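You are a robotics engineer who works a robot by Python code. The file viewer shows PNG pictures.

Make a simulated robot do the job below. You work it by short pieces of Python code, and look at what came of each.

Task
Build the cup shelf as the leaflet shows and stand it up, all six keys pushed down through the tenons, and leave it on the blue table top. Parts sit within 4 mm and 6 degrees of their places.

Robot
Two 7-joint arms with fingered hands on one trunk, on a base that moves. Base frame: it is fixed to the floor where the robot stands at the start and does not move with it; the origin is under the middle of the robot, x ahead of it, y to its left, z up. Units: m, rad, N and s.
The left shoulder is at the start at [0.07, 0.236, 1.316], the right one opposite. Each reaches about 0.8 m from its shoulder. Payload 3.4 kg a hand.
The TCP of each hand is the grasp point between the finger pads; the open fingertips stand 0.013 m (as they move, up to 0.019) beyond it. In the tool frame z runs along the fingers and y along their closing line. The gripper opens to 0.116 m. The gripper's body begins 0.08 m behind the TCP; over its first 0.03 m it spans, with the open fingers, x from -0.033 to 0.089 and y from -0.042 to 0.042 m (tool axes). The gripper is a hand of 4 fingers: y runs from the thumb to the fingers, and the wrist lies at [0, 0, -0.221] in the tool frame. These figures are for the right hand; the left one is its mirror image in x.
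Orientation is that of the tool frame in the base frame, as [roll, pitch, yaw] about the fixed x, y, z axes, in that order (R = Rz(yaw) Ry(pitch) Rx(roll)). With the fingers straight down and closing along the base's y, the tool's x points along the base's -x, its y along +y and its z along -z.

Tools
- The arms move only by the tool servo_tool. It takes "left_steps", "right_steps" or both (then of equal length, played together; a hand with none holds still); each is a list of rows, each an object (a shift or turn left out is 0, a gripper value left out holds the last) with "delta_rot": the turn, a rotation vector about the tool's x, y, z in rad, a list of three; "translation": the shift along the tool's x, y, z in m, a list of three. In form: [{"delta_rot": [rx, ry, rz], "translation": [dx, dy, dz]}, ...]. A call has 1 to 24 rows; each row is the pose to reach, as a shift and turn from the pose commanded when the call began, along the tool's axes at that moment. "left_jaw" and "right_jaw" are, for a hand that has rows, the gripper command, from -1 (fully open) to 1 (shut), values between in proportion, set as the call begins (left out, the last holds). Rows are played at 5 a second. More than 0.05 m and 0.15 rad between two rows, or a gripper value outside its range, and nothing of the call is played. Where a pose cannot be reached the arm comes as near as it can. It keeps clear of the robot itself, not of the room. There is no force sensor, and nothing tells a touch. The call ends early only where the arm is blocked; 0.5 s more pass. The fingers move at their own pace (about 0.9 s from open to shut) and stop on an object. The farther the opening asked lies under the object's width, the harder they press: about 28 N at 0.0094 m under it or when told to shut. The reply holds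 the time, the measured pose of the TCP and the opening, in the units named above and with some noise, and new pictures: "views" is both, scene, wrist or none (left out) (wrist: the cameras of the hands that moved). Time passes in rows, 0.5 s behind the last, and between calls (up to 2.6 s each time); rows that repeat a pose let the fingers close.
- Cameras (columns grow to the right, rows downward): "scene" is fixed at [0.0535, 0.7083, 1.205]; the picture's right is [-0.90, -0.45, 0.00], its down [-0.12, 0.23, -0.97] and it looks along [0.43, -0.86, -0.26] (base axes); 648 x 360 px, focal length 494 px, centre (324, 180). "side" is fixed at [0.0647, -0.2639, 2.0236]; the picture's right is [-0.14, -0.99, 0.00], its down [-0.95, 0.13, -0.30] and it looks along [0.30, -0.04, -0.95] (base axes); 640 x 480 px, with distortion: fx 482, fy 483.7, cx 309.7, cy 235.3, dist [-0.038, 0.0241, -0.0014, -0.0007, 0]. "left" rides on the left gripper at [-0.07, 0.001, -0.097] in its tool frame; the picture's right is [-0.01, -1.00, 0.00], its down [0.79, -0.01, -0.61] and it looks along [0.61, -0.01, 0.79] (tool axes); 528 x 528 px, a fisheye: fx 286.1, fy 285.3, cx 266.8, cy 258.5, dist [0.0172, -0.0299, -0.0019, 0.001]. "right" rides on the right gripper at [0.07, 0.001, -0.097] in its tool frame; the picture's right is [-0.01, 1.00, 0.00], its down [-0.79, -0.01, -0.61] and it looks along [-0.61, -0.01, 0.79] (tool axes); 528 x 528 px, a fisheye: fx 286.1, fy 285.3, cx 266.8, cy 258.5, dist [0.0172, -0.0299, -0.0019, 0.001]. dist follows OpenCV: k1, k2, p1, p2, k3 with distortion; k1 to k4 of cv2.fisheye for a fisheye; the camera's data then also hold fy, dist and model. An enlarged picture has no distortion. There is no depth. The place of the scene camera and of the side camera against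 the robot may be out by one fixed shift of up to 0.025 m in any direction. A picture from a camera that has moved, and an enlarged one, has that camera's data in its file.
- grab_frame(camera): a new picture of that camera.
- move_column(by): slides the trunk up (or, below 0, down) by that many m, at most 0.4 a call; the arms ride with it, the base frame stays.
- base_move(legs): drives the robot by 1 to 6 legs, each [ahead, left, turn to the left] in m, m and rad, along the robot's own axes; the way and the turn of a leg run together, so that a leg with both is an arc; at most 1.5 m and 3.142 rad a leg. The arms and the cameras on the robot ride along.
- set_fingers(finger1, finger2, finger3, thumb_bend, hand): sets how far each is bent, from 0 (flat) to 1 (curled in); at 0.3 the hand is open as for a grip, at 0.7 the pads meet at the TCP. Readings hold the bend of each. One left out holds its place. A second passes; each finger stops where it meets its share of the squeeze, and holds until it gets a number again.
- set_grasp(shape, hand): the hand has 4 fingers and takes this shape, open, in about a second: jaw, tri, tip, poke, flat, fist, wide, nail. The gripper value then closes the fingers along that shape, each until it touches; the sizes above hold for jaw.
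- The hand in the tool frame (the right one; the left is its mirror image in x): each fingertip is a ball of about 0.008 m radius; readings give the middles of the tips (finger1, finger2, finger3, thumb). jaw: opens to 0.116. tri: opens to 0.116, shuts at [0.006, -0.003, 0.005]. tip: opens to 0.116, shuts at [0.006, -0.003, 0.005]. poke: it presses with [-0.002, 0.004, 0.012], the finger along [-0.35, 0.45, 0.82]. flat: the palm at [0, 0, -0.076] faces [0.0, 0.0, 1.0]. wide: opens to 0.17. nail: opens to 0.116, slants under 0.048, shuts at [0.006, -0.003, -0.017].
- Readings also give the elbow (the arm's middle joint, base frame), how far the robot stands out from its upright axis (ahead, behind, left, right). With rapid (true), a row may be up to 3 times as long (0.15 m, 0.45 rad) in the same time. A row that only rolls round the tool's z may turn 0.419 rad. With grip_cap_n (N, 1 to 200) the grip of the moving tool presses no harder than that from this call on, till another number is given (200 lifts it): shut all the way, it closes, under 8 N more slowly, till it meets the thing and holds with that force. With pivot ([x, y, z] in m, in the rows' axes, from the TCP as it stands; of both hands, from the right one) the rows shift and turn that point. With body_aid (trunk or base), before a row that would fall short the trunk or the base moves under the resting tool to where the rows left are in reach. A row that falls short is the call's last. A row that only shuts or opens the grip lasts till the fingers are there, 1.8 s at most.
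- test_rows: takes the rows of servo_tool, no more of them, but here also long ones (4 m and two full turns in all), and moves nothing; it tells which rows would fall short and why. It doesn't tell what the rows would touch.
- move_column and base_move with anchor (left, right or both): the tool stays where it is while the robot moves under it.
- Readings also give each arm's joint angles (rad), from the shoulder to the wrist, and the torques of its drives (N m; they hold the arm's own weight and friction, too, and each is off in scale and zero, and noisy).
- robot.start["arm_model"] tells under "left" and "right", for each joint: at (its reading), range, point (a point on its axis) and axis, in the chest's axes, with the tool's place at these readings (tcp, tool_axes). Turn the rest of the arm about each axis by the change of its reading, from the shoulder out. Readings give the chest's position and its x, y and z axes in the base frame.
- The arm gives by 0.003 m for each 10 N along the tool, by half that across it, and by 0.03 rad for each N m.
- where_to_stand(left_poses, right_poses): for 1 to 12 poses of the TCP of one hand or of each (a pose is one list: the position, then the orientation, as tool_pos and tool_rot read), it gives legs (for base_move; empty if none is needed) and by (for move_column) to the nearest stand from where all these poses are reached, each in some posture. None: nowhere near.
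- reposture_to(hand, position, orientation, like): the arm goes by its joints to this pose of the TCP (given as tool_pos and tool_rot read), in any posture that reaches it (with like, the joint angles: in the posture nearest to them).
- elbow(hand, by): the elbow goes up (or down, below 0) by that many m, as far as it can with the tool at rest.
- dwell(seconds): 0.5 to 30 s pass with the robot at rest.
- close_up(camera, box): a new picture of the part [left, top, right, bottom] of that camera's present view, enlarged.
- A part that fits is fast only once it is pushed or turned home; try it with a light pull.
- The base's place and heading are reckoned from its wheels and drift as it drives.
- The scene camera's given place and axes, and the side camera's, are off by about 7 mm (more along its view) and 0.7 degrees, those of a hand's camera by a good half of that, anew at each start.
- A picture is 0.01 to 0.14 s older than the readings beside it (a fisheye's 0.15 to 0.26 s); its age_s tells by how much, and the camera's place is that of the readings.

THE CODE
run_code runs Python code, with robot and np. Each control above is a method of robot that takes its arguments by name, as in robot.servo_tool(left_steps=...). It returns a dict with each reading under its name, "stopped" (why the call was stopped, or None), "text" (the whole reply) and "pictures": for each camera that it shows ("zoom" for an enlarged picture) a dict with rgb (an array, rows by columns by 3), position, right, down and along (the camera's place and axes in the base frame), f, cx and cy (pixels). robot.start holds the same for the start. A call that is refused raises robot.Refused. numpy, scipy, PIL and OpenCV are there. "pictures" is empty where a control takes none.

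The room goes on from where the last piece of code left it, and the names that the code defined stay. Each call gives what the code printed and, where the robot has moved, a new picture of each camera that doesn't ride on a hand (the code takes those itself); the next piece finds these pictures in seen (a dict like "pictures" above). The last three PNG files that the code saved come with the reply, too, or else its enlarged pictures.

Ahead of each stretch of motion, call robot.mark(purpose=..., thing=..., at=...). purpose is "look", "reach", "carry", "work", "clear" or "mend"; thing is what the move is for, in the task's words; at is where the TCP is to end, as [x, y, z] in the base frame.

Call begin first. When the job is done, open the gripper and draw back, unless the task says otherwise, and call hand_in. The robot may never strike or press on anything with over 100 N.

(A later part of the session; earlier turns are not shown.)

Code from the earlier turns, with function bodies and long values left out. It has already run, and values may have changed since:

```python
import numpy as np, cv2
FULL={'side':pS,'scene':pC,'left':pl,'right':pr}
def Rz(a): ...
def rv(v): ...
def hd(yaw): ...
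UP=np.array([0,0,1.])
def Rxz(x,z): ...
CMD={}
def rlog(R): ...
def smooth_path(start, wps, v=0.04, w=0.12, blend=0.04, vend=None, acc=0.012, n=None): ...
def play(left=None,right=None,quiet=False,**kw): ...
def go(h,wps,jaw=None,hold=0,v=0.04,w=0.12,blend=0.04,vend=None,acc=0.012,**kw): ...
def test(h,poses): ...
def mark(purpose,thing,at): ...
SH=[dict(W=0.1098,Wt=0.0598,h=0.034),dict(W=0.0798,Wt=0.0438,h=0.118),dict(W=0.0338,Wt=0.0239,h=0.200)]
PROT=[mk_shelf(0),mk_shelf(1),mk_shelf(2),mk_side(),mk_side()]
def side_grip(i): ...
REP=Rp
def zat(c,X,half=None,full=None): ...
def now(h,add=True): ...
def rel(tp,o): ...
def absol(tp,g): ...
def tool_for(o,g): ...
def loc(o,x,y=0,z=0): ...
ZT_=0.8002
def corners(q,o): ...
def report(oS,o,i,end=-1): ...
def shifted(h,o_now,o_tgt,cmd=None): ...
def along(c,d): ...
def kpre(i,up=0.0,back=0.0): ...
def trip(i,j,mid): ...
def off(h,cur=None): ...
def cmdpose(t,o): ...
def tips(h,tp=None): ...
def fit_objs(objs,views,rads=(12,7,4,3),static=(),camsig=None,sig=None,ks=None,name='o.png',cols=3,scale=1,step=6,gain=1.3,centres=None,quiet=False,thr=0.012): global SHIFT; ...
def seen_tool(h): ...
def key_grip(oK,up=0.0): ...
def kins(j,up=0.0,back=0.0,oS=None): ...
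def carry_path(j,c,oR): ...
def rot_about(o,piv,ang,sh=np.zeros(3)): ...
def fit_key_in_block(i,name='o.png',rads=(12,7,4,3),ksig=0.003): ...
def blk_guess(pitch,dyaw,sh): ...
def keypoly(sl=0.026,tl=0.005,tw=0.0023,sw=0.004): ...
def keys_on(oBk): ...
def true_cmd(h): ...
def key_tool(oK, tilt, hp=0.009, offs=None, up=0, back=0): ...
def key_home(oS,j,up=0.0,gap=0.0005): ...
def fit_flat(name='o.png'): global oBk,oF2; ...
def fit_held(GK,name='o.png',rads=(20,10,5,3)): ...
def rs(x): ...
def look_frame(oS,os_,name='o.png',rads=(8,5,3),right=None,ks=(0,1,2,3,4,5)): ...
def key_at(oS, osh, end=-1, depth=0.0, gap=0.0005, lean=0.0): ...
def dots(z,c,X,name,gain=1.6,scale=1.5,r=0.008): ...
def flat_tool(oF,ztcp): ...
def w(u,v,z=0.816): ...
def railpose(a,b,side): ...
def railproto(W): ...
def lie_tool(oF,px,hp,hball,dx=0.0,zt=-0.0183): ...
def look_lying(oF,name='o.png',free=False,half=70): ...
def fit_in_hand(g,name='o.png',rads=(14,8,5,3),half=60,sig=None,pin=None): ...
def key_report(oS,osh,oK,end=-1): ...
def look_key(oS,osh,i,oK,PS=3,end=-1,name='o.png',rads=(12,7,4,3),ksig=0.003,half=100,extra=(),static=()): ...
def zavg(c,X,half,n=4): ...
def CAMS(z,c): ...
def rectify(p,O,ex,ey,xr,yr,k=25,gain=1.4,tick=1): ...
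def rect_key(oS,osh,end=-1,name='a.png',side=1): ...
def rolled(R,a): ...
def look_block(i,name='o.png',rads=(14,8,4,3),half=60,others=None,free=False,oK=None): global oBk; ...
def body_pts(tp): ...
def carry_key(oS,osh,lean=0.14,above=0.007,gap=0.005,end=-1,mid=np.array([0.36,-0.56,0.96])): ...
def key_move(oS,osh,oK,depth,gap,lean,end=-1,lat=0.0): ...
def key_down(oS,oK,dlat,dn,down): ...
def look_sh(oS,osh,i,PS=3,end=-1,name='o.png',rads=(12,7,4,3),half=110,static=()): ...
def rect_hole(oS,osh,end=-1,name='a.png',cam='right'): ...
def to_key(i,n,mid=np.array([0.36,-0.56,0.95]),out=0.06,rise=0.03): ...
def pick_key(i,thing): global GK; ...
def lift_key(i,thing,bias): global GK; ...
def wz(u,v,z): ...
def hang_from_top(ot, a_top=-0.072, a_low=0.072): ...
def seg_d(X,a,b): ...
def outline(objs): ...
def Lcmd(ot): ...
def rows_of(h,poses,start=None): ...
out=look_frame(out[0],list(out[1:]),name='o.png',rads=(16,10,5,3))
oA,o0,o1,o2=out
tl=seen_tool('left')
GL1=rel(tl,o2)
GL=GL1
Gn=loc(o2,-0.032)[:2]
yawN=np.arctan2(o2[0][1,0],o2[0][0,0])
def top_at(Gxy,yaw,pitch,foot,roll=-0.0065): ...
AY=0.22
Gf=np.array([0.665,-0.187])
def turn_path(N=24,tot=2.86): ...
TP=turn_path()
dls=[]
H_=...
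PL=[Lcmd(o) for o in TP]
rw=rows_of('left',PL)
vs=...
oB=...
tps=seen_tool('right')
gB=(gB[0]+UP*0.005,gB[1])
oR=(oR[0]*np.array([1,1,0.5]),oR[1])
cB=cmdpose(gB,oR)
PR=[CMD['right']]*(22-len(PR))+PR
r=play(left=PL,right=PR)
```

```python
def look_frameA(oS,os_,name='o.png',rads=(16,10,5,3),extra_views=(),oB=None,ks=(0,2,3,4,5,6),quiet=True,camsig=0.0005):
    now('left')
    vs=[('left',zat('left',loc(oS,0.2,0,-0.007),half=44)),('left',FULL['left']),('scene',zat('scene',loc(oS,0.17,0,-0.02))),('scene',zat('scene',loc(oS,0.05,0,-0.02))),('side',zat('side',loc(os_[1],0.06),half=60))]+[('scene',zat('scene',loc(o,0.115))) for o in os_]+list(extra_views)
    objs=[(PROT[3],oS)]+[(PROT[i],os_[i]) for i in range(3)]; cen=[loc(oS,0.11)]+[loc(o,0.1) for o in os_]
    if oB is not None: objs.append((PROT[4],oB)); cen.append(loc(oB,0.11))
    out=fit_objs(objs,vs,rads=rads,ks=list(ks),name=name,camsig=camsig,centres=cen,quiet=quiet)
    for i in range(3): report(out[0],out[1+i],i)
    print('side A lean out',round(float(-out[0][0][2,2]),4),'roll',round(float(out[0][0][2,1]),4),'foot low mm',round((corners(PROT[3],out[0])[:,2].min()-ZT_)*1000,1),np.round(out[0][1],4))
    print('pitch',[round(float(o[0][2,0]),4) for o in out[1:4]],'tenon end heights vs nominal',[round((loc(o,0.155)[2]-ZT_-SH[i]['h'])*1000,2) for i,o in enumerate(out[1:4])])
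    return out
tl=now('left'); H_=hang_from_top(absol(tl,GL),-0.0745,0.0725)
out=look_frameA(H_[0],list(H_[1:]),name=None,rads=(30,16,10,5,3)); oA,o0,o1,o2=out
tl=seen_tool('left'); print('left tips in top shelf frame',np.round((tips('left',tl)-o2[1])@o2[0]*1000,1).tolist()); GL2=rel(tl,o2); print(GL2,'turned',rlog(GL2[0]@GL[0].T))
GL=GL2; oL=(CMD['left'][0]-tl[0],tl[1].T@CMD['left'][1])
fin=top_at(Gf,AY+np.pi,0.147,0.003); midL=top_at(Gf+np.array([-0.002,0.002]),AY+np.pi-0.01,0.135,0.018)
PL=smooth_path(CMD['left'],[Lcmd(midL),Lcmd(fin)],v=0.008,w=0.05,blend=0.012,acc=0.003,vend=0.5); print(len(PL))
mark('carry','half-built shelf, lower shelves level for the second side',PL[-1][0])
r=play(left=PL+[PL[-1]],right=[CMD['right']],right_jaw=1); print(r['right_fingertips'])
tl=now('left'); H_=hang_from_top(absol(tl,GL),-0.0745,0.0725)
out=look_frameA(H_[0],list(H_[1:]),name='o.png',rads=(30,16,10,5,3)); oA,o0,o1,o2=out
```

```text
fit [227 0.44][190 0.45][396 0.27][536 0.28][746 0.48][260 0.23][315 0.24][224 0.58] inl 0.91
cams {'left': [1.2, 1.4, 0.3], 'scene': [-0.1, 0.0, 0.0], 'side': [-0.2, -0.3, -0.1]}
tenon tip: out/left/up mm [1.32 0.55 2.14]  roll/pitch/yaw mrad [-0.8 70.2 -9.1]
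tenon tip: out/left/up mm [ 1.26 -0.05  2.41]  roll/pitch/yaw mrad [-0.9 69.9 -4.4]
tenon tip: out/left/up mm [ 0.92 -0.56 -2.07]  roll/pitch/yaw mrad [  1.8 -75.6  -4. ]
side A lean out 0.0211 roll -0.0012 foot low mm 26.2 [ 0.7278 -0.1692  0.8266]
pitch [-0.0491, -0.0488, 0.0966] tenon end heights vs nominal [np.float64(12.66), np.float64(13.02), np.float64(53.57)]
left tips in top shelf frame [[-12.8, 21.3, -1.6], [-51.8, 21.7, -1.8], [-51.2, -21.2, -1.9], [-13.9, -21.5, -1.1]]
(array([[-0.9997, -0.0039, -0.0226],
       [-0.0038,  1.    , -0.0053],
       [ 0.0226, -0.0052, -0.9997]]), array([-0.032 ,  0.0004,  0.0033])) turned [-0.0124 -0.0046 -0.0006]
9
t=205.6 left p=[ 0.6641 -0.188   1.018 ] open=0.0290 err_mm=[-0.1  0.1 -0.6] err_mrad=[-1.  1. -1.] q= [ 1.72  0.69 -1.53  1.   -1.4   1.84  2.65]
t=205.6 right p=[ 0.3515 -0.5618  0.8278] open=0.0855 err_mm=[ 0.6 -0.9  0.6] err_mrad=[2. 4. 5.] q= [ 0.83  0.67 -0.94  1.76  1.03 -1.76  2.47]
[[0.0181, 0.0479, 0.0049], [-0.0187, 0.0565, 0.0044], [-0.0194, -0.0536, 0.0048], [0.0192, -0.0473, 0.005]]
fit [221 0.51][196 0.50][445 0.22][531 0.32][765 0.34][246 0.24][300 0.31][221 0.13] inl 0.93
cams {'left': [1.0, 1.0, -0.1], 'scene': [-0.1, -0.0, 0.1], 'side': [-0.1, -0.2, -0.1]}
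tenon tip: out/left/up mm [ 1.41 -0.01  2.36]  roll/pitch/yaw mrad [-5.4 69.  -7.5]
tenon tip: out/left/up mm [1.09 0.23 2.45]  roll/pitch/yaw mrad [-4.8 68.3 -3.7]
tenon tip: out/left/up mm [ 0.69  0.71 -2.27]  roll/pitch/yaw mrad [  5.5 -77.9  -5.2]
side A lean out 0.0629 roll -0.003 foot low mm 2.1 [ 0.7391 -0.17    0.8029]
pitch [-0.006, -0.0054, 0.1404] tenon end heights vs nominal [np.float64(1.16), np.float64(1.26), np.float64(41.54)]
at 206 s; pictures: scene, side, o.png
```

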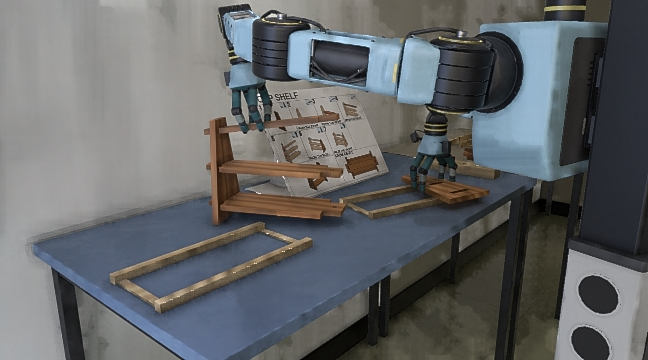

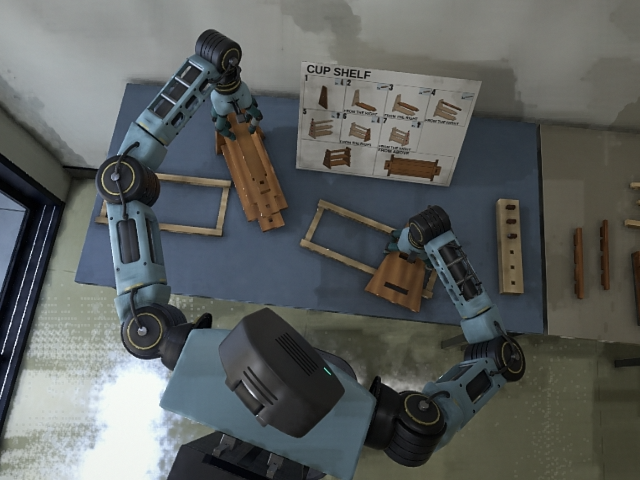

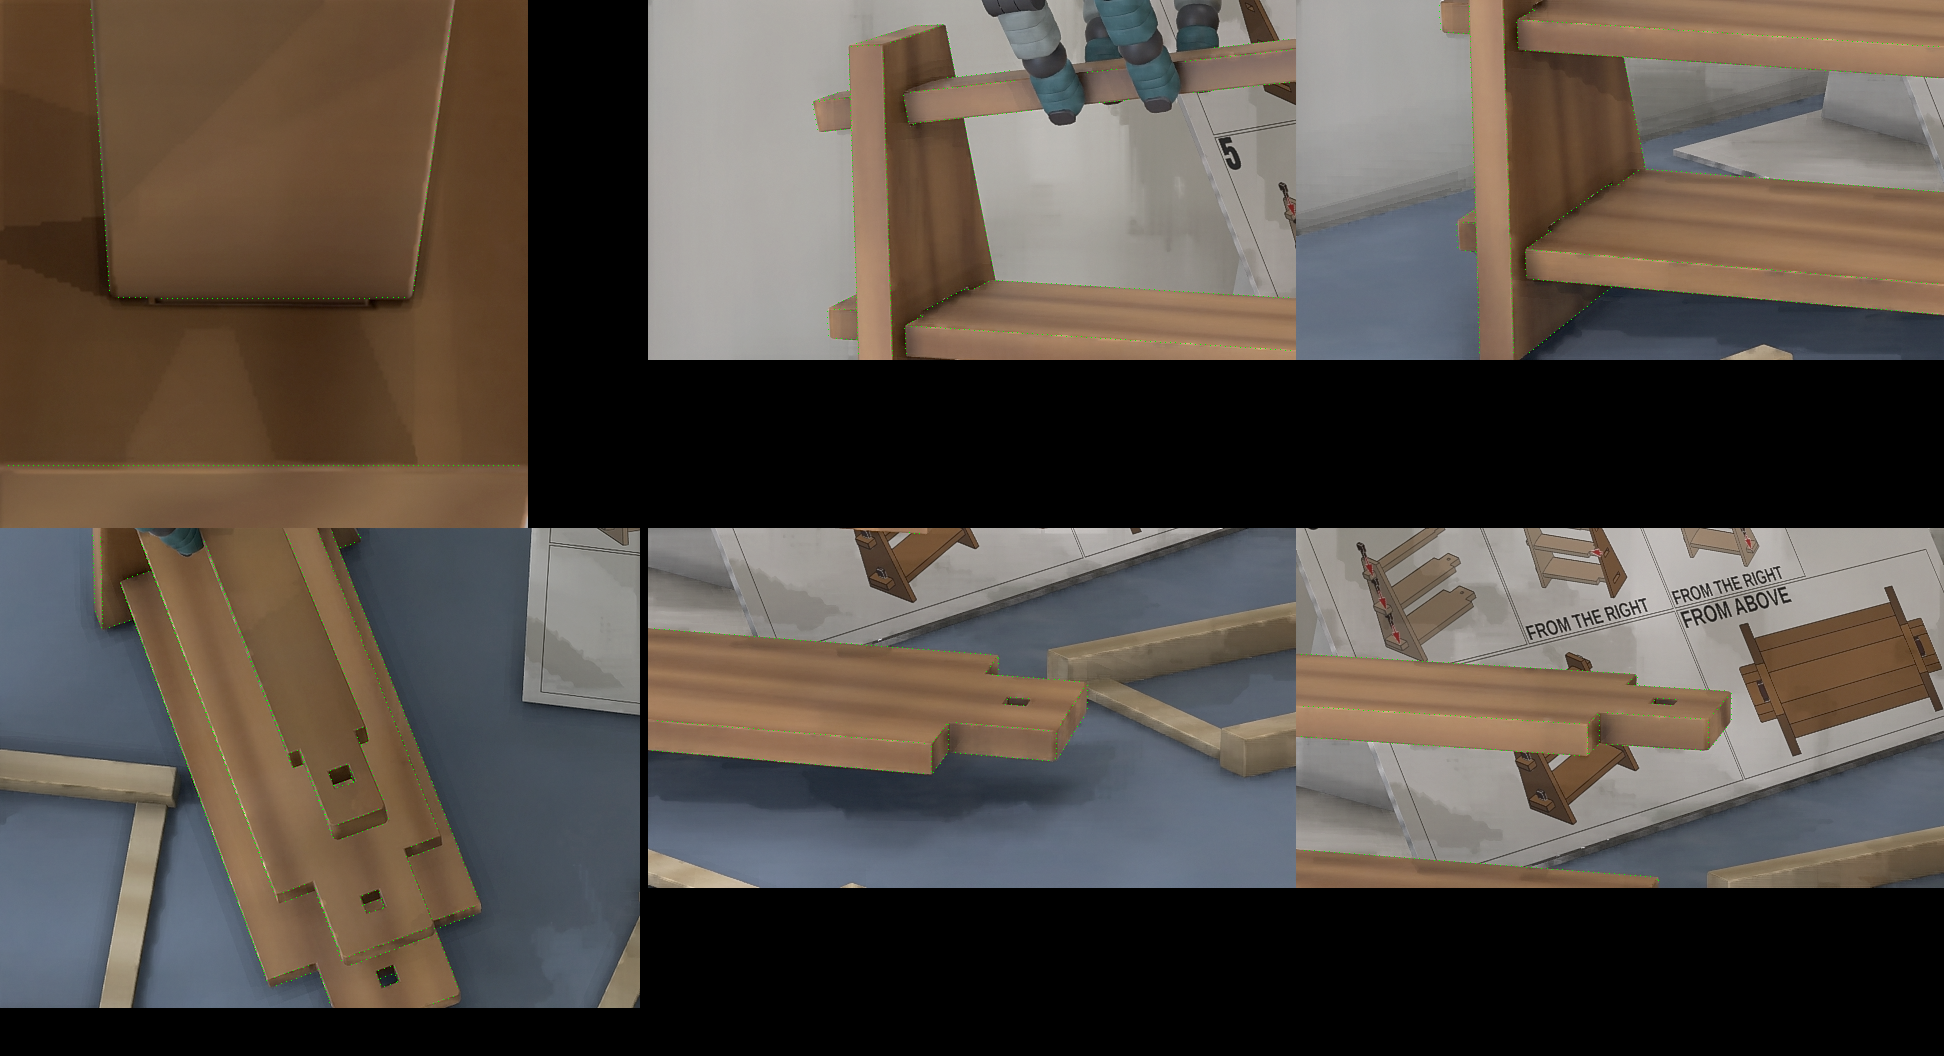

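```python
now('right'); vs=[('right',FULL['right']),('right',zat('right',loc(REP[4],0.18),half=130)),('scene',zat('scene',loc(REP[4],0.11),half=70)),('side',zat('side',loc(REP[4],0.11),half=70))]
oB,=fit_objs([(PROT[4],REP[4])],vs,rads=(16,12,8,5,3),name='o.png',ks=[0,1],camsig=0.001,sig=[np.array([0.01,0.01,0.04,0.003,0.003,0.001])],centres=[loc(REP[4],0.13)]); tps=seen_tool('right'); GB=rel(tps,oB); print(GB)
print('tips in side B frame',np.round((tips('right',tps)-oB[1])@oB[0]*1000,1).tolist())
def B_at(osh,i,depth,lean,yaw=None,dz=0.0):
    # side B with slot i on the free tenon of shelf osh, its end `depth` inside the inner face
    ax=osh[0][:,0]; yaw=np.arctan2(ax[1],ax[0]) if yaw is None else yaw
    nB=hd(yaw); R=Rxz(UP,nB); R=rv(np.cross(UP,nB)*lean)@R
    P=loc(osh,0.1549)-ax*depth+UP*dz
    return R,P-R@np.array([SH[i]['h'],0,-0.0069])
LEANB=0.035
preB=B_at(o0,0,-0.010,LEANB,dz=0.002); tB=tool_for(preB,GB); print(preB,tB)
c0=CMD['right']; dR=rlog(tB[1]@c0[1].T); nB=preB[0][:,2]; print(np.linalg.norm(dR))
wps=[(c0[0]+np.array([0,0.0,0.06]),rv(dR*0.06)@c0[1]),(np.array([0.365,-0.44,0.975]),rv(dR*0.55)@c0[1]),(tB[0]+nB*0.04+np.cross(UP,nB)*0.012+UP*0.035,tB[1]),(tB[0]+nB*0.004+UP*0.008,tB[1]),tB]
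PR=smooth_path(c0,wps,v=0.03,w=0.115,blend=[0.04,0.08,0.03,0.008],vend=0.5,acc=0.01); print(len(PR))
rack=np.array([[0.4325,-0.2935],[0.535,-0.358]])
for q_ in PR[1::1]:
    o=absol(q_,GB); X=outline([(PROT[4],o)]); lowX=X[X[:,2]<ZT_+0.02]
    d=min([np.linalg.norm(X[:,None]-np.array([loc(s_,0.155,y) for y in (-0.03,0,0.03)])[None],axis=2).min() for s_ in (o0,o1,o2)])
    print('low',round(X[:,2].min()-ZT_,3),'rack',None if not len(lowX) else round(seg_d(lowX[:,:2],*rack).min(),3),'tenons',round(d,3),np.round(q_[0],3))
r=test('right',PR[:24])
```

```text
fit [252 0.33][187 0.26][208 0.15][224 0.16] inl 0.96
cams {'right': [0.2, -0.7, 0.4], 'scene': [0.1, 0.1, -0.0], 'side': [-0.1, -0.0, -0.0]}
obj 0 moved [ 0.2  0.9  2.8  0.2  1.7 -0.1] sd [2.  1.7 1.3 0.4 0.6 0.5]
(array([[ 1.    , -0.0012, -0.003 ],
       [-0.0012, -1.    ,  0.0013],
       [-0.003 , -0.0013, -1.    ]]), array([-0.1305,  0.0001,  0.0053]))
tips in side B frame [[148.5, -48.0, -0.0], [111.7, -56.6, 0.6], [111.1, 53.5, 0.1], [149.7, 47.2, -0.3]]
(array([[-0.0342, -0.2152, -0.976 ],
       [-0.0075,  0.9766, -0.2151],
       [ 0.9994, -0.    , -0.035 ]]), array([ 0.4541, -0.2326,  0.8031])) (array([ 0.4449, -0.2347,  0.9333]), array([[-0.031 ,  0.214 ,  0.9763],
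       [-0.0081, -0.9768,  0.2138],
       [ 0.9995, -0.0012,  0.032 ]]))
1.7421658827951736
21
low 0.037 rack None tenons 0.262 [ 0.351 -0.561  0.857]
low 0.053 rack None tenons 0.26 [ 0.352 -0.554  0.885]
low 0.056 rack None tenons 0.252 [ 0.353 -0.539  0.903]
low 0.053 rack None tenons 0.241 [ 0.355 -0.523  0.915]
low 0.051 rack None tenons 0.227 [ 0.357 -0.507  0.926]
low 0.05 rack None tenons 0.213 [ 0.359 -0.491  0.938]
low 0.05 rack None tenons 0.2 [ 0.361 -0.474  0.95 ]
low 0.049 rack None tenons 0.185 [ 0.364 -0.456  0.959]
low 0.048 rack None tenons 0.169 [ 0.367 -0.435  0.966]
low 0.045 rack None tenons 0.152 [ 0.372 -0.413  0.97 ]
low 0.042 rack None tenons 0.131 [ 0.377 -0.389  0.972]
low 0.038 rack None tenons 0.107 [ 0.383 -0.362  0.972]
low 0.035 rack None tenons 0.088 [ 0.39  -0.335  0.97 ]
low 0.034 rack None tenons 0.078 [ 0.396 -0.308  0.969]
low 0.034 rack None tenons 0.071 [ 0.402 -0.281  0.968]
low 0.033 rack None tenons 0.05 [ 0.411 -0.258  0.964]
low 0.024 rack None tenons 0.034 [ 0.424 -0.246  0.955]
low 0.015 rack 0.0 tenons 0.022 [ 0.435 -0.239  0.946]
low 0.008 rack 0.005 tenons 0.013 [ 0.442 -0.235  0.938]
low 0.003 rack 0.007 tenons 0.01 [ 0.445 -0.235  0.933]
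right hand would fall short: row 10, 11, 12, 13, 14, 15, 16 (row 10: joint 4 at its end (1 is at the shoulder); short by 0.011 m and 0.052 rad; another posture of the arm reaches the last pose; with body_aid the robot looks for a place from which the rows are in reach)
right fingertips at the last pose, as now bent (base frame): [[0.46, -0.281, 0.953], [0.463, -0.289, 0.915], [0.439, -0.181, 0.915], [0.439, -0.188, 0.953]]
at 206 s; pictures: scene, side, o.png
```

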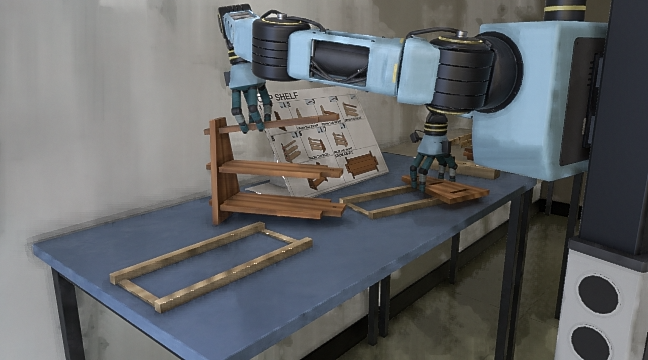

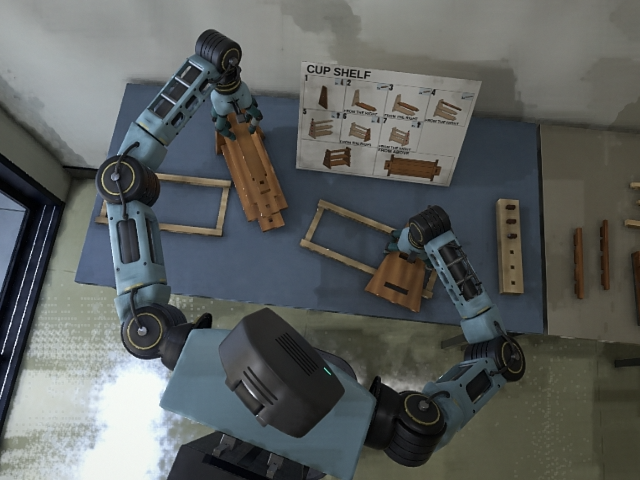

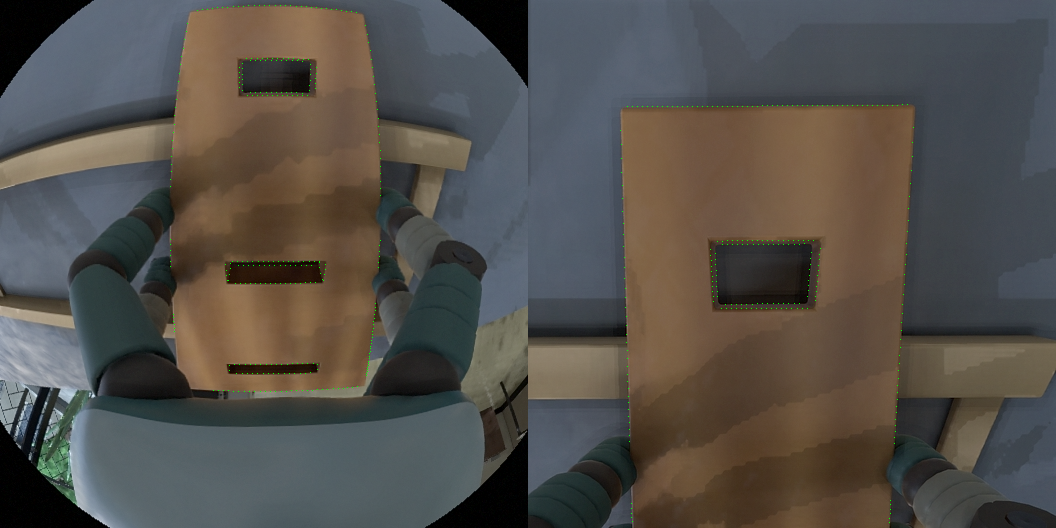

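```python
dL=hd(AY)*0.028+np.cross(UP,hd(AY))*0.002+UP*0.002
sh=lambda o:(o[0],o[1]+dL)
preB=B_at(sh(o0),0,-0.010,LEANB,dz=0.001); tB=tool_for(preB,GB)
wps=[(c0[0]+np.array([0.008,0.0,0.06]),rv(dR*0.06)@c0[1]),(np.array([0.435,-0.47,0.965]),rv(dR*0.55)@c0[1]),(tB[0]+nB*0.028+np.cross(UP,nB)*0.02+UP*0.032,tB[1]),(tB[0]+nB*0.004+UP*0.008,tB[1]),tB]
PR=smooth_path(c0,wps,v=0.03,w=0.115,blend=[0.04,0.08,0.03,0.008],vend=0.4,acc=0.01); print(len(PR))
XT=outline([(PROT[i],sh(s_)) for i,s_ in enumerate((o0,o1,o2))])
for q_ in PR[1::1]:
    o=absol(q_,GB); X=outline([(PROT[4],o)]); lowX=X[X[:,2]<ZT_+0.02]; Xl=(XT-o[1])@o[0]; ins=(Xl[:,0]>-0.005)&(Xl[:,0]<0.231)&(abs(Xl[:,1])<0.077-0.195*Xl[:,0])
    print('low',round(X[:,2].min()-ZT_,3),'rack',None if not len(lowX) else round(seg_d(lowX[:,:2],*rack).min(),3),'tenons',round(-Xl[ins,2].max()-0.007,3) if ins.any() else None,'leaflet',round(seg_d(X[:,:2],(0.644,-0.31),(0.532,-0.71)).min(),3))
r=test('right',PR[:24])
cL=CMD['left']; PL=smooth_path(cL,[(cL[0]+dL,cL[1])],v=0.004,acc=0.001); print(len(PL)); r2=test('left',PL)
```

```text
22
low 0.037 rack None tenons None leaflet 0.111
low 0.052 rack None tenons None leaflet 0.105
low 0.054 rack None tenons None leaflet 0.1
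low 0.05 rack None tenons None leaflet 0.095
low 0.047 rack None tenons None leaflet 0.092
low 0.045 rack None tenons None leaflet 0.091
low 0.043 rack None tenons None leaflet 0.089
low 0.042 rack None tenons None leaflet 0.089
low 0.04 rack None tenons None leaflet 0.091
low 0.037 rack None tenons None leaflet 0.098
low 0.035 rack None tenons None leaflet 0.107
low 0.032 rack None tenons None leaflet 0.12
low 0.03 rack None tenons 0.132 leaflet 0.133
low 0.029 rack None tenons 0.078 leaflet 0.147
low 0.03 rack None tenons 0.06 leaflet 0.161
low 0.033 rack None tenons 0.048 leaflet 0.162
low 0.031 rack None tenons 0.036 leaflet 0.155
low 0.023 rack None tenons 0.025 leaflet 0.15
low 0.015 rack 0.021 tenons 0.017 leaflet 0.146
low 0.008 rack 0.026 tenons 0.012 leaflet 0.142
low 0.004 rack 0.028 tenons 0.01 leaflet 0.14
every row is in reach
right fingertips at the last pose, as now bent (base frame): [[0.487, -0.273, 0.954], [0.489, -0.281, 0.916], [0.466, -0.173, 0.916], [0.466, -0.18, 0.954]]
11
every row is in reach
left fingertips at the last pose, as now bent (base frame): [[0.677, -0.206, 1.019], [0.714, -0.197, 1.013], [0.704, -0.155, 1.014], [0.667, -0.164, 1.02]]
at 206 s; pictures: scene, side
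```

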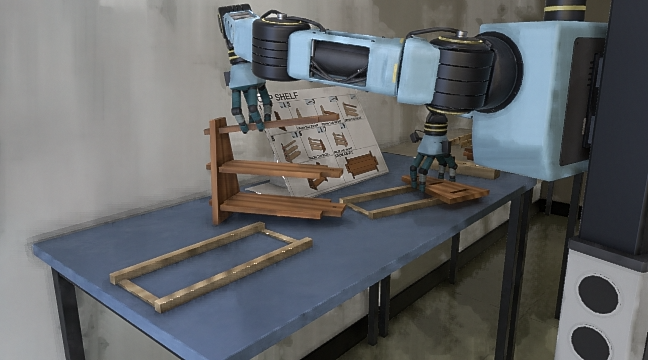

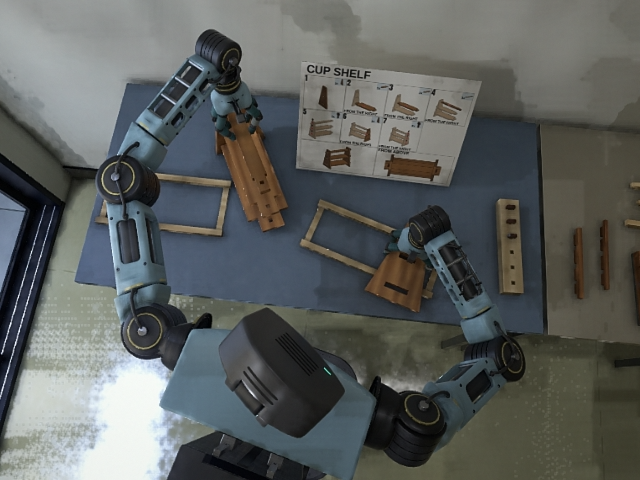

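```python
mark('carry','second side, onto the free tenons',tB[0])
r=play(left=PL,right=PR+[PR[-1]]); print(r['right_fingertips'],r['right_elbow'],r['left_elbow'])
def look_all(name='o.png',rads=(16,10,5,3),ks=(8,9,10,5,6,4)):
    global oA,o0,o1,o2,oB
    now('right')
    ex=[('right',FULL['right']),('right',zat('right',loc(oB,0.2),half=70)),('right',zat('right',loc(oB,0.09),half=110)),('side',zat('side',loc(oB,0.1),half=53))]
    oA,o0,o1,o2,oB=look_frameA(oA,[o0,o1,o2],name=name,rads=rads,extra_views=ex,oB=oB,ks=ks,camsig=0.0007)
    return B_report()
def B_report():
    E=[]
    for i,o in enumerate((o0,o1,o2)):
        e=(loc(o,0.1549)-oB[1])@oB[0]-np.array([SH[i]['h'],0,-0.0069]); ax=o[0][:,0]@oB[0]; nz=o[0][:,2]@oB[0]; E.append(e)
        print(f'tenon {i} end vs slot: up {e[0]*1000:.2f} lateral {e[1]*1000:.2f} depth {e[2]*1000:.2f} | pitch {ax[0]*1000:.0f} yaw {ax[1]*1000:.0f} roll {nz[1]*1000:.0f}')
    print('side B lean away',round(float(-oB[0][2,2]),4),'foot low mm',round((corners(PROT[4],oB)[:,2].min()-ZT_)*1000,1),np.round(oB[1],4)); return E
tl=now('left'); oA,o0,o1,o2=[sh(o) for o in (oA,o0,o1,o2)]; oB=absol(now('right'),GB)
E=look_all(rads=(24,16,10,5,3))
```

```text
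t=211.3 left p=[ 0.6917 -0.1796  1.0201] open=0.0290 err_mm=[ 0.6  0.4 -0.5] err_mrad=[-2.  1. -1.] q= [ 1.73  0.59 -1.54  0.76 -1.44  1.86  2.5 ]
t=211.3 right p=[ 0.4716 -0.2256  0.9343] open=0.0852 err_mm=[-0.2  1.  -0. ] err_mrad=[ 1.  5. -2.] q= [ 0.12  0.13 -1.1   1.9  -0.93 -0.48  2.62]
[[0.0181, 0.0479, 0.0049], [-0.0189, 0.0552, 0.0061], [-0.0186, -0.0534, 0.006], [0.0192, -0.0473, 0.005]] [0.0079, -0.4497, 0.8762] [0.4716, -0.0095, 1.1866]
fit [321 0.40][189 0.45][441 0.27][529 0.26][765 0.30][408 0.22][422 0.22][329 0.23][258 0.34][350 0.45][332 0.40][435 0.23] inl 0.93
cams {'left': [1.0, 1.7, 0.6], 'scene': [-0.1, 0.1, -0.1], 'side': [0.0, -0.5, -0.1], 'right': [-0.3, 0.4, 0.7]}
tenon tip: out/left/up mm [1.23 0.17 2.4 ]  roll/pitch/yaw mrad [ 0.1 71.5 -5.9]
tenon tip: out/left/up mm [1.07 0.02 2.52]  roll/pitch/yaw mrad [ 0.9 70.7 -2.3]
tenon tip: out/left/up mm [ 0.88 -0.45 -2.12]  roll/pitch/yaw mrad [ 11.3 -75.3  -0.9]
side A lean out 0.0656 roll -0.0062 foot low mm 3.8 [ 0.7662 -0.1625  0.8049]
pitch [-0.0058, -0.005, 0.1405] tenon end heights vs nominal [np.float64(3.14), np.float64(3.32), np.float64(43.61)]
tenon 0 end vs slot: up 0.87 lateral 1.29 depth -10.05 | pitch 33 yaw 3 roll -1
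tenon 1 end vs slot: up 0.76 lateral 0.18 depth -19.03 | pitch 34 yaw -1 roll -1
tenon 2 end vs slot: up 40.62 lateral 0.22 depth -32.15 | pitch 179 yaw -2 roll 10
side B lean away 0.0391 foot low mm 1.0 [ 0.4816 -0.225   0.8018]
at 211 s; pictures: scene, side, o.png
```

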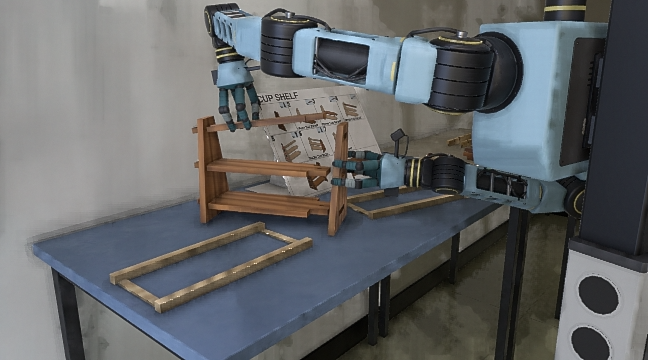

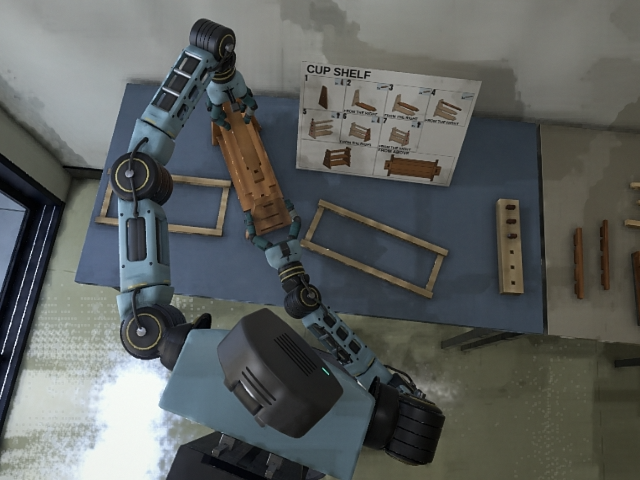

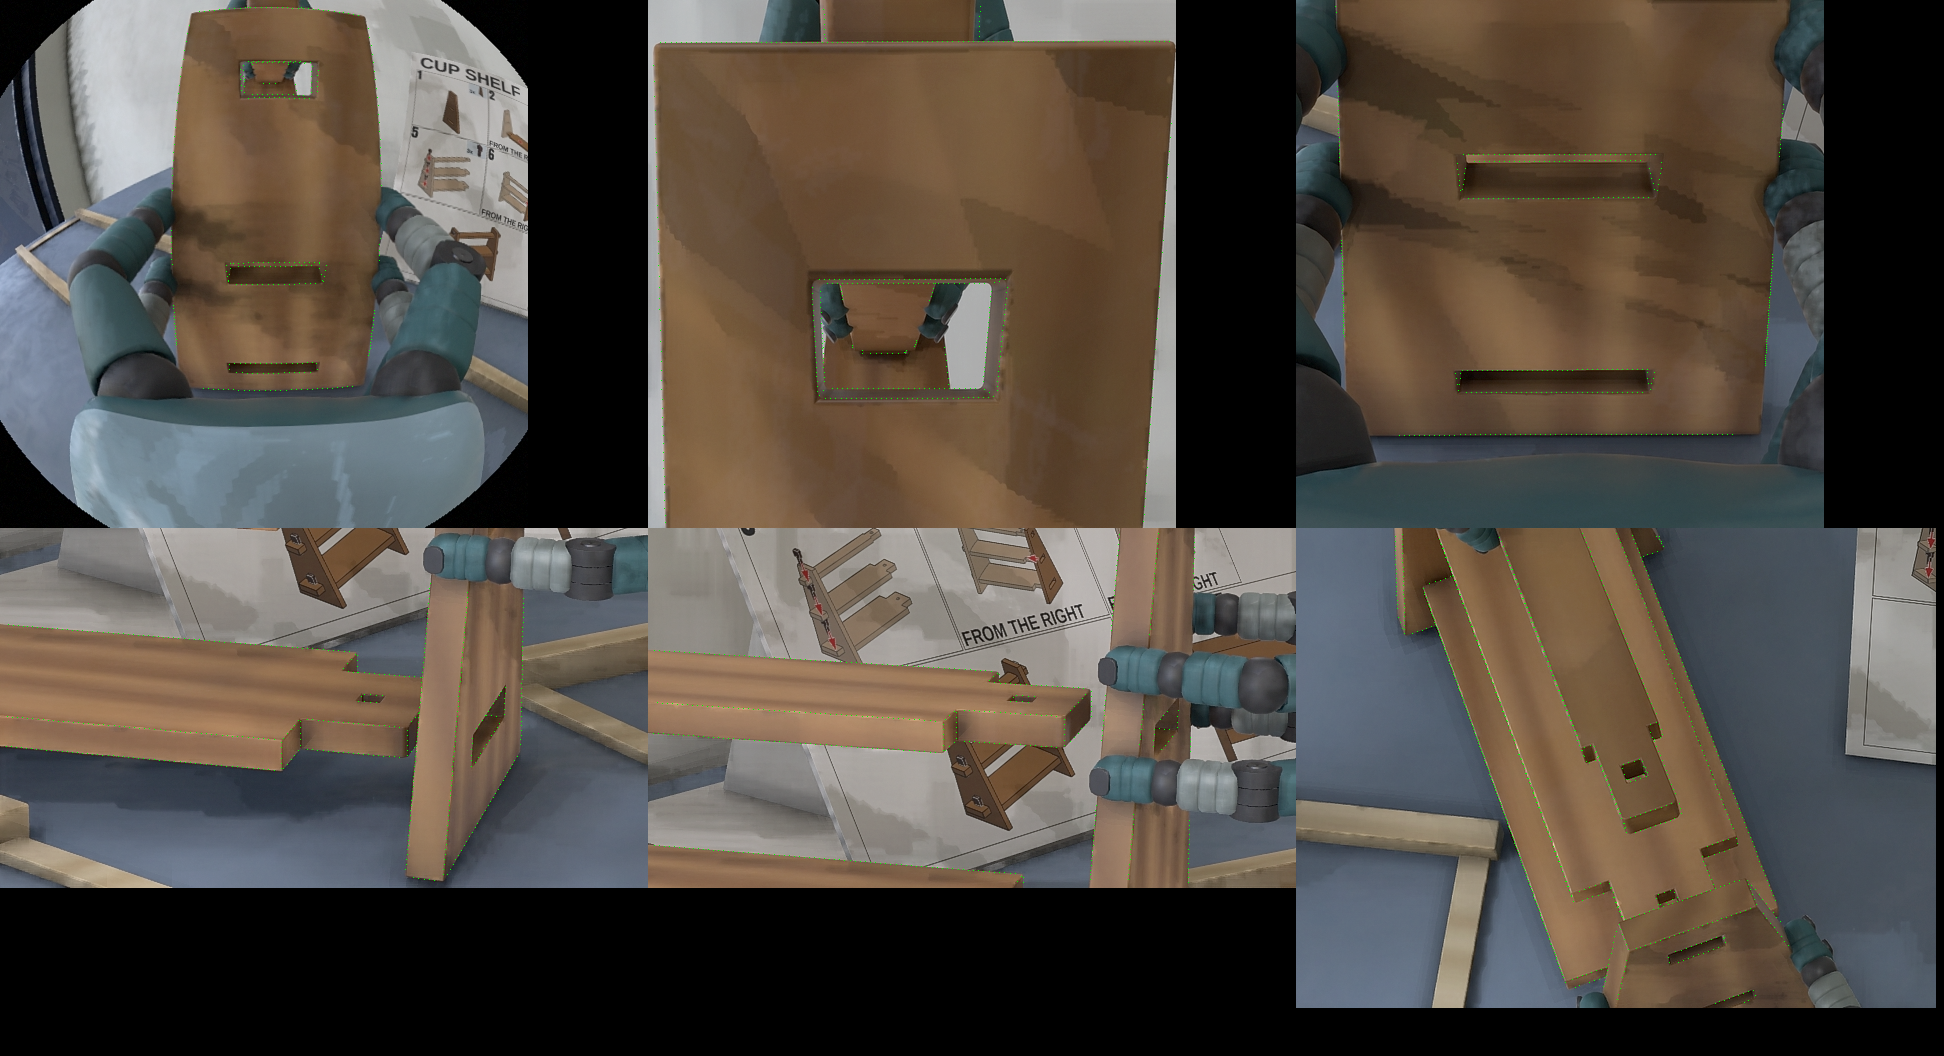

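```python
yawB=np.arctan2(oB[0][1,2],oB[0][0,2])
tgt=B_at(o0,0,-0.002,0.036,yaw=yawB+0.001); tgt=(tgt[0],tgt[1]-tgt[0][:,1]*0.0002-UP*0.0001); c1=shifted('right',oB,tgt); print(np.round((c1[0]-CMD['right'][0])*1000,2),np.round(rlog(c1[1]@CMD['right'][1].T)*1000,1))
mark('work','second side, onto the free tenons',c1[0])
r=go('right',[c1],v=0.004,acc=0.002,w=0.02,hold=2); oB=tgt
E=look_all(rads=(12,8,5,3))
```

```text
[7.8  3.26 1.2 ] [-5.2  2.1  0.8]
t=212.6 right p=[ 0.4803 -0.2242  0.9359] open=0.0852 err_mm=[ 0.7 -0.8  0.4] err_mrad=[-3.  2. -2.] q= [ 0.14  0.1  -1.1   1.87 -0.92 -0.48  2.6 ]
fit [239 0.40][186 0.34][446 0.26][530 0.29][751 0.29][391 0.21][407 0.25][333 0.24][256 0.41][329 0.36][331 0.41][420 0.19] inl 0.94
cams {'left': [0.8, 2.0, 0.8], 'scene': [-0.2, 0.0, 0.1], 'side': [-0.0, -0.3, -0.2], 'right': [0.4, -0.3, 0.0]}
tenon tip: out/left/up mm [1.47 0.05 2.35]  roll/pitch/yaw mrad [-3.5 69.1 -7.9]
tenon tip: out/left/up mm [1.12 0.13 2.46]  roll/pitch/yaw mrad [-2.9 68.3 -4.1]
tenon tip: out/left/up mm [ 0.68 -0.39 -2.11]  roll/pitch/yaw mrad [  7.  -77.2  -1.3]
side A lean out 0.0629 roll -0.003 foot low mm 4.3 [ 0.7665 -0.1628  0.8051]
pitch [-0.0062, -0.0054, 0.1397] tenon end heights vs nominal [np.float64(3.32), np.float64(3.5), np.float64(43.71)]
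tenon 0 end vs slot: up -1.15 lateral 0.38 depth -1.64 | pitch 33 yaw 4 roll -10
tenon 1 end vs slot: up -1.26 lateral -1.44 depth -10.53 | pitch 33 yaw 0 roll -9
tenon 2 end vs slot: up 38.52 lateral -2.52 depth -23.60 | pitch 178 yaw -3 roll 1
side B lean away 0.0387 foot low mm 3.6 [ 0.4895 -0.2225  0.8044]
at 213 s; pictures: scene, side, o.png
```

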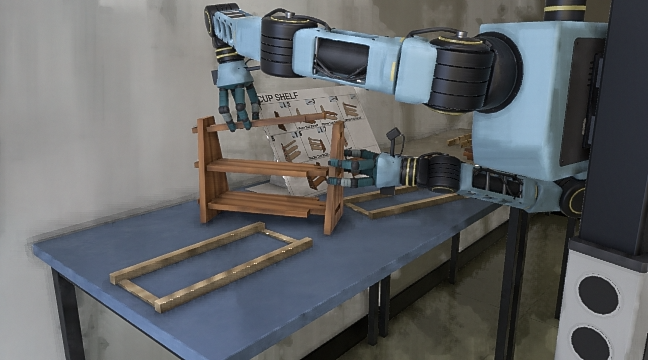

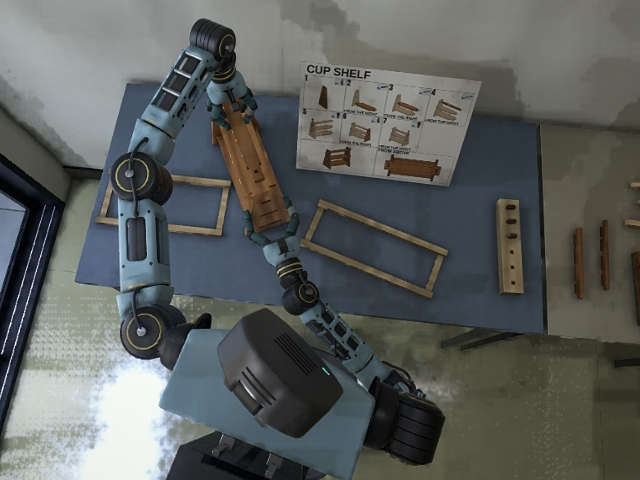

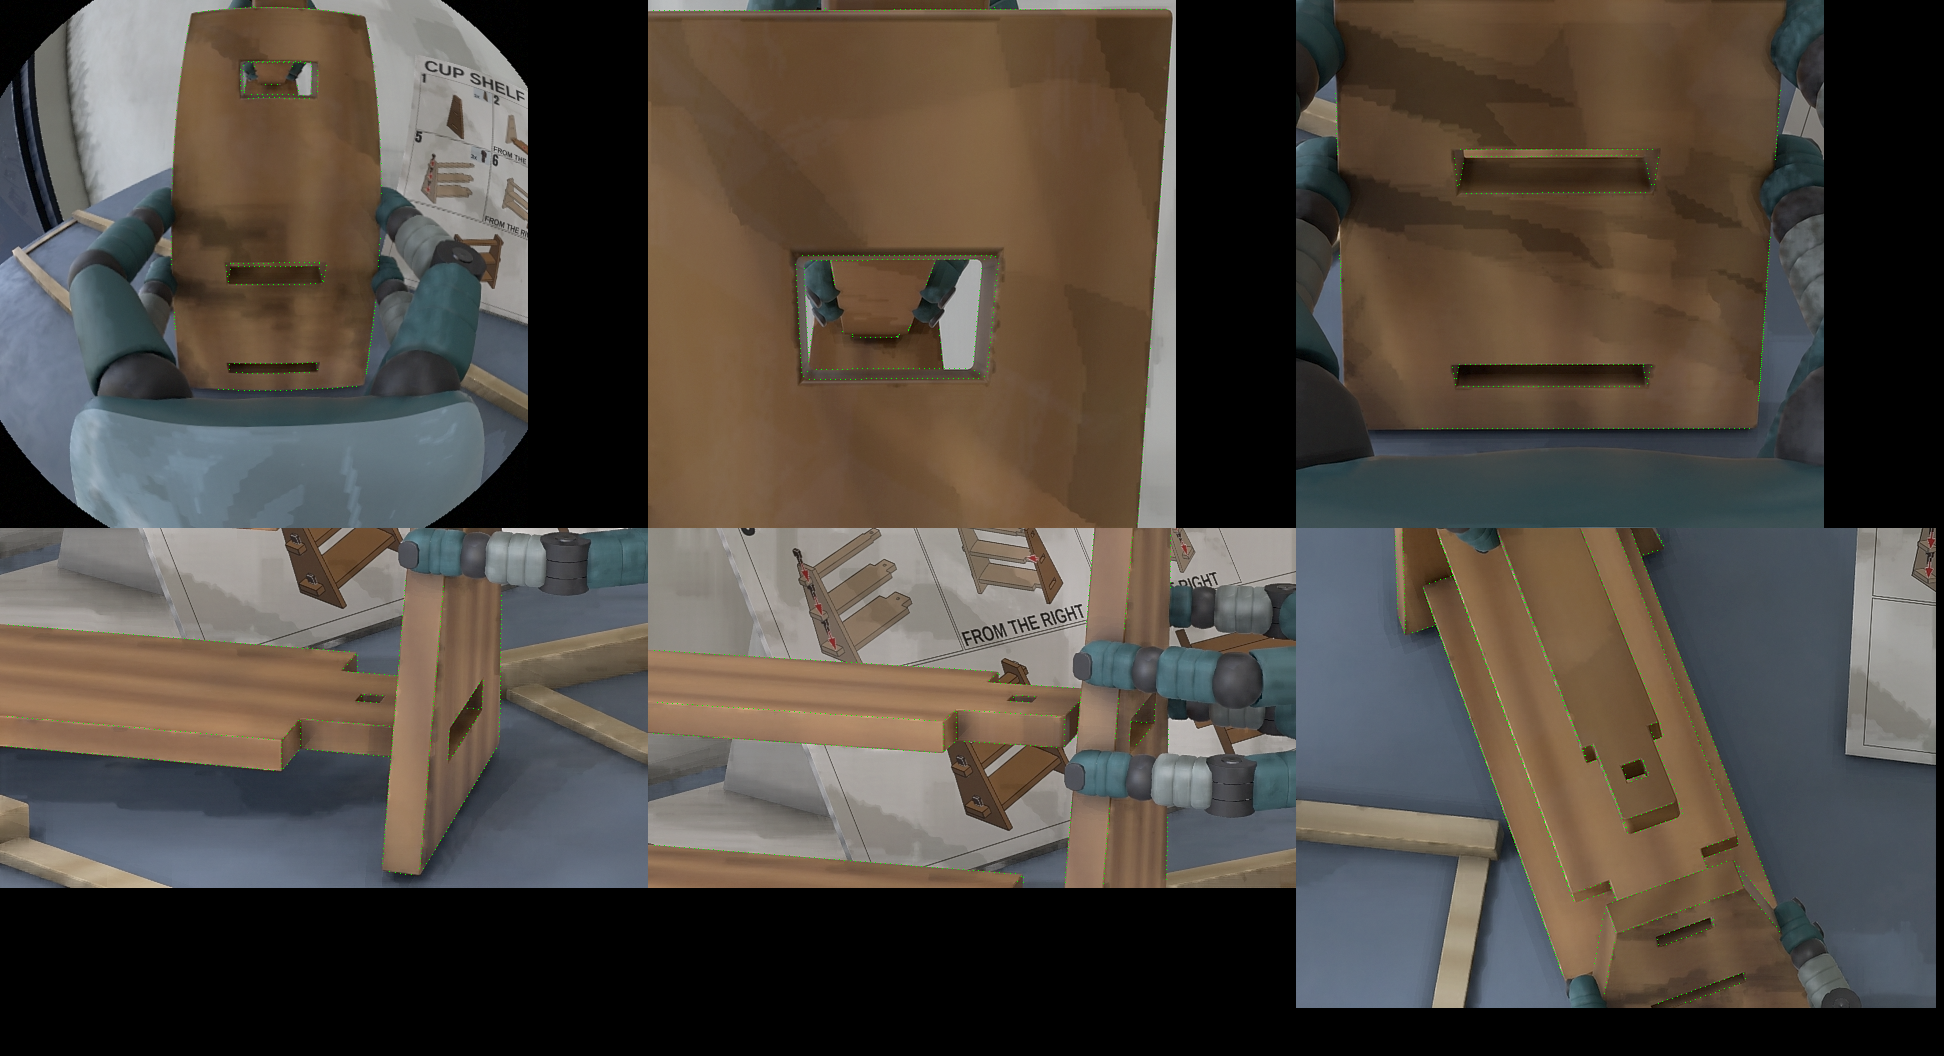

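```python
def B_nudge(piv_h,up=0,lat=0,adv=0,roll=0,lean=0,yaw=0):
    R,t=oB; piv=loc(oB,piv_h,0,-0.0069); Rd=rv(R@np.array([0,0,roll])+R[:,1]*(-lean)+UP*yaw)
    hz=np.r_[R[:2,2],0]; hz/=np.linalg.norm(hz)
    return Rd@R,Rd@(t-piv)+piv+UP*up+R[:,1]*lat-hz*adv
tgt=B_nudge(0.034,up=-0.00115,lat=0.0,adv=0.0005,roll=-0.012); c1=shifted('right',oB,tgt); mark('work','second side, onto the free tenons',c1[0])
r=play(right=[c1,c1,c1]); oB=tgt
E=look_all(rads=(12,8,5,3),name=None)
```

```text
t=213.4 right p=[ 0.4794 -0.2237  0.9348] open=0.0852 err_mm=[-0.9  0.7  0.4] err_mrad=[-3. -3. -3.] q= [ 0.13  0.1  -1.09  1.87 -0.93 -0.47  2.62]
fit [294 0.39][188 0.43][447 0.27][530 0.28][750 0.31][391 0.21][407 0.22][327 0.26][261 0.37][327 0.33][337 0.36][427 0.19] inl 0.93
cams {'left': [0.9, 1.7, 0.7], 'scene': [-0.1, 0.1, 0.0], 'side': [0.0, -0.3, -0.1], 'right': [-0.3, -0.3, -0.2]}
tenon tip: out/left/up mm [1.29 0.15 2.42]  roll/pitch/yaw mrad [-0.2 71.3 -5.9]
tenon tip: out/left/up mm [1.08 0.02 2.54]  roll/pitch/yaw mrad [ 0.3 70.4 -2.3]
tenon tip: out/left/up mm [ 0.85 -0.34 -2.12]  roll/pitch/yaw mrad [ 10.5 -75.6  -1.6]
side A lean out 0.0647 roll -0.0064 foot low mm 4.1 [ 0.7663 -0.1624  0.8051]
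pitch [-0.0064, -0.0056, 0.1399] tenon end heights vs nominal [np.float64(3.23), np.float64(3.41), np.float64(43.7)]
tenon 0 end vs slot: up 0.14 lateral -0.34 depth -1.29 | pitch 36 yaw 3 roll 3
tenon 1 end vs slot: up 0.01 lateral -1.06 depth -10.51 | pitch 37 yaw -0 roll 3
tenon 2 end vs slot: up 39.83 lateral -0.39 depth -23.96 | pitch 182 yaw -0 roll 14
side B lean away 0.0424 foot low mm 1.8 [ 0.4899 -0.2213  0.803 ]
at 213 s; pictures: scene, side, 1001_zoom.png, 1002_zoom.png, 1003_zoom.png
```

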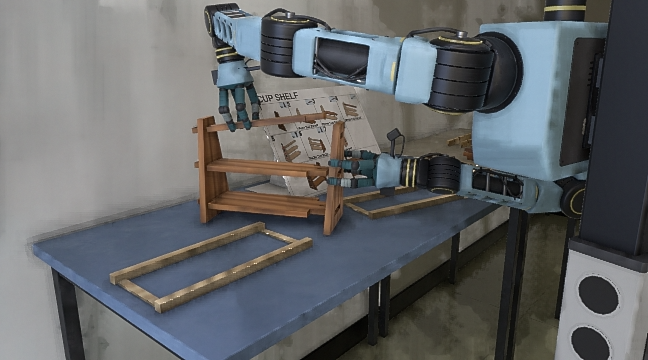

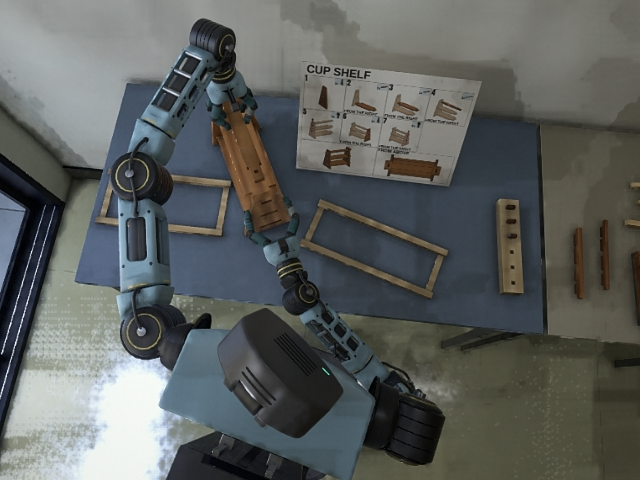

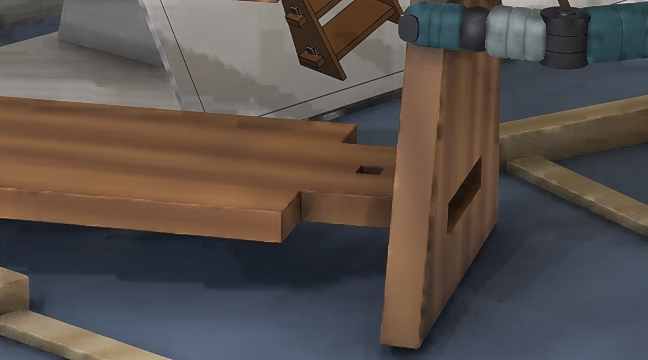

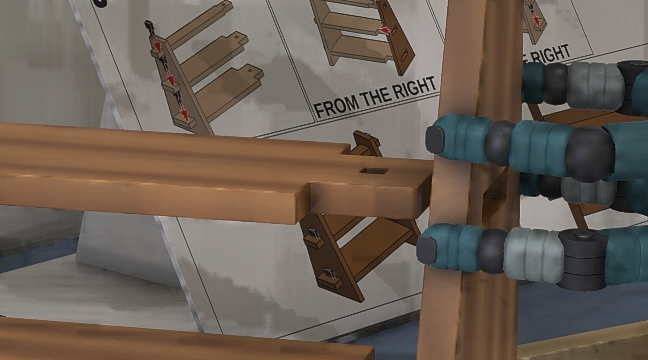

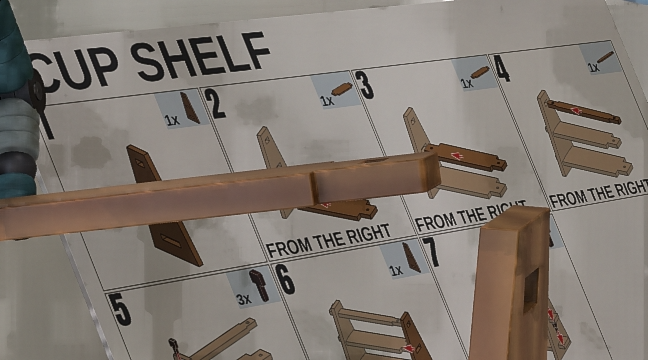

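```python
def B_go(tgt,v=0.0025,hold=1):
    global oB
    c1=shifted('right',oB,tgt); mark('work','second side, onto the free tenons',c1[0])
    r=go('right',[c1],v=v,acc=0.0015,w=0.012,hold=hold); oB=tgt; return r
e0=loc(o0,0.155); r=B_go(B_nudge(0.034,adv=0.007,lat=-0.0001))
E=look_all(rads=(12,8,5,3),name=None); print('bottom tenon end moved',np.round((loc(o0,0.155)-e0)*1000,2))
```

```text
t=214.5 right p=[ 0.487  -0.2235  0.9354] open=0.0851 err_mm=[-0.2 -0.5  1. ] err_mrad=[-2. -3. -2.] q= [ 0.15  0.09 -1.09  1.84 -0.92 -0.46  2.61]
fit [312 0.36][190 0.44][448 0.26][529 0.26][736 0.28][381 0.25][391 0.24][328 0.22][266 0.43][315 0.58][327 0.54][443 0.22] inl 0.92
cams {'left': [0.8, 1.7, 0.8], 'scene': [-0.2, 0.1, 0.1], 'side': [0.0, -0.3, -0.1], 'right': [0.5, 0.1, -0.7]}
tenon tip: out/left/up mm [1.24 0.22 2.38]  roll/pitch/yaw mrad [-0.1 71.4 -6.1]
tenon tip: out/left/up mm [1.01 0.16 2.45]  roll/pitch/yaw mrad [ 0.5 70.4 -2.7]
tenon tip: out/left/up mm [ 0.7  -0.39 -2.17]  roll/pitch/yaw mrad [ 11.2 -75.3  -0.6]
side A lean out 0.0655 roll -0.0057 foot low mm 4.1 [ 0.7661 -0.1626  0.8052]
pitch [-0.0058, -0.0048, 0.1404] tenon end heights vs nominal [np.float64(3.39), np.float64(3.56), np.float64(43.77)]
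tenon 0 end vs slot: up -0.04 lateral 0.96 depth 5.64 | pitch 36 yaw 2 roll 1
tenon 1 end vs slot: up -0.17 lateral 0.07 depth -3.57 | pitch 37 yaw -1 roll 2
tenon 2 end vs slot: up 39.57 lateral 0.25 depth -17.06 | pitch 181 yaw -2 roll 13
side B lean away 0.0413 foot low mm 2.7 [ 0.4967 -0.2214  0.8036]
bottom tenon end moved [-0.15 -0.15  0.16]
at 215 s; pictures: scene, side, 1015_zoom.png, 1016_zoom.png, 1017_zoom.png
```

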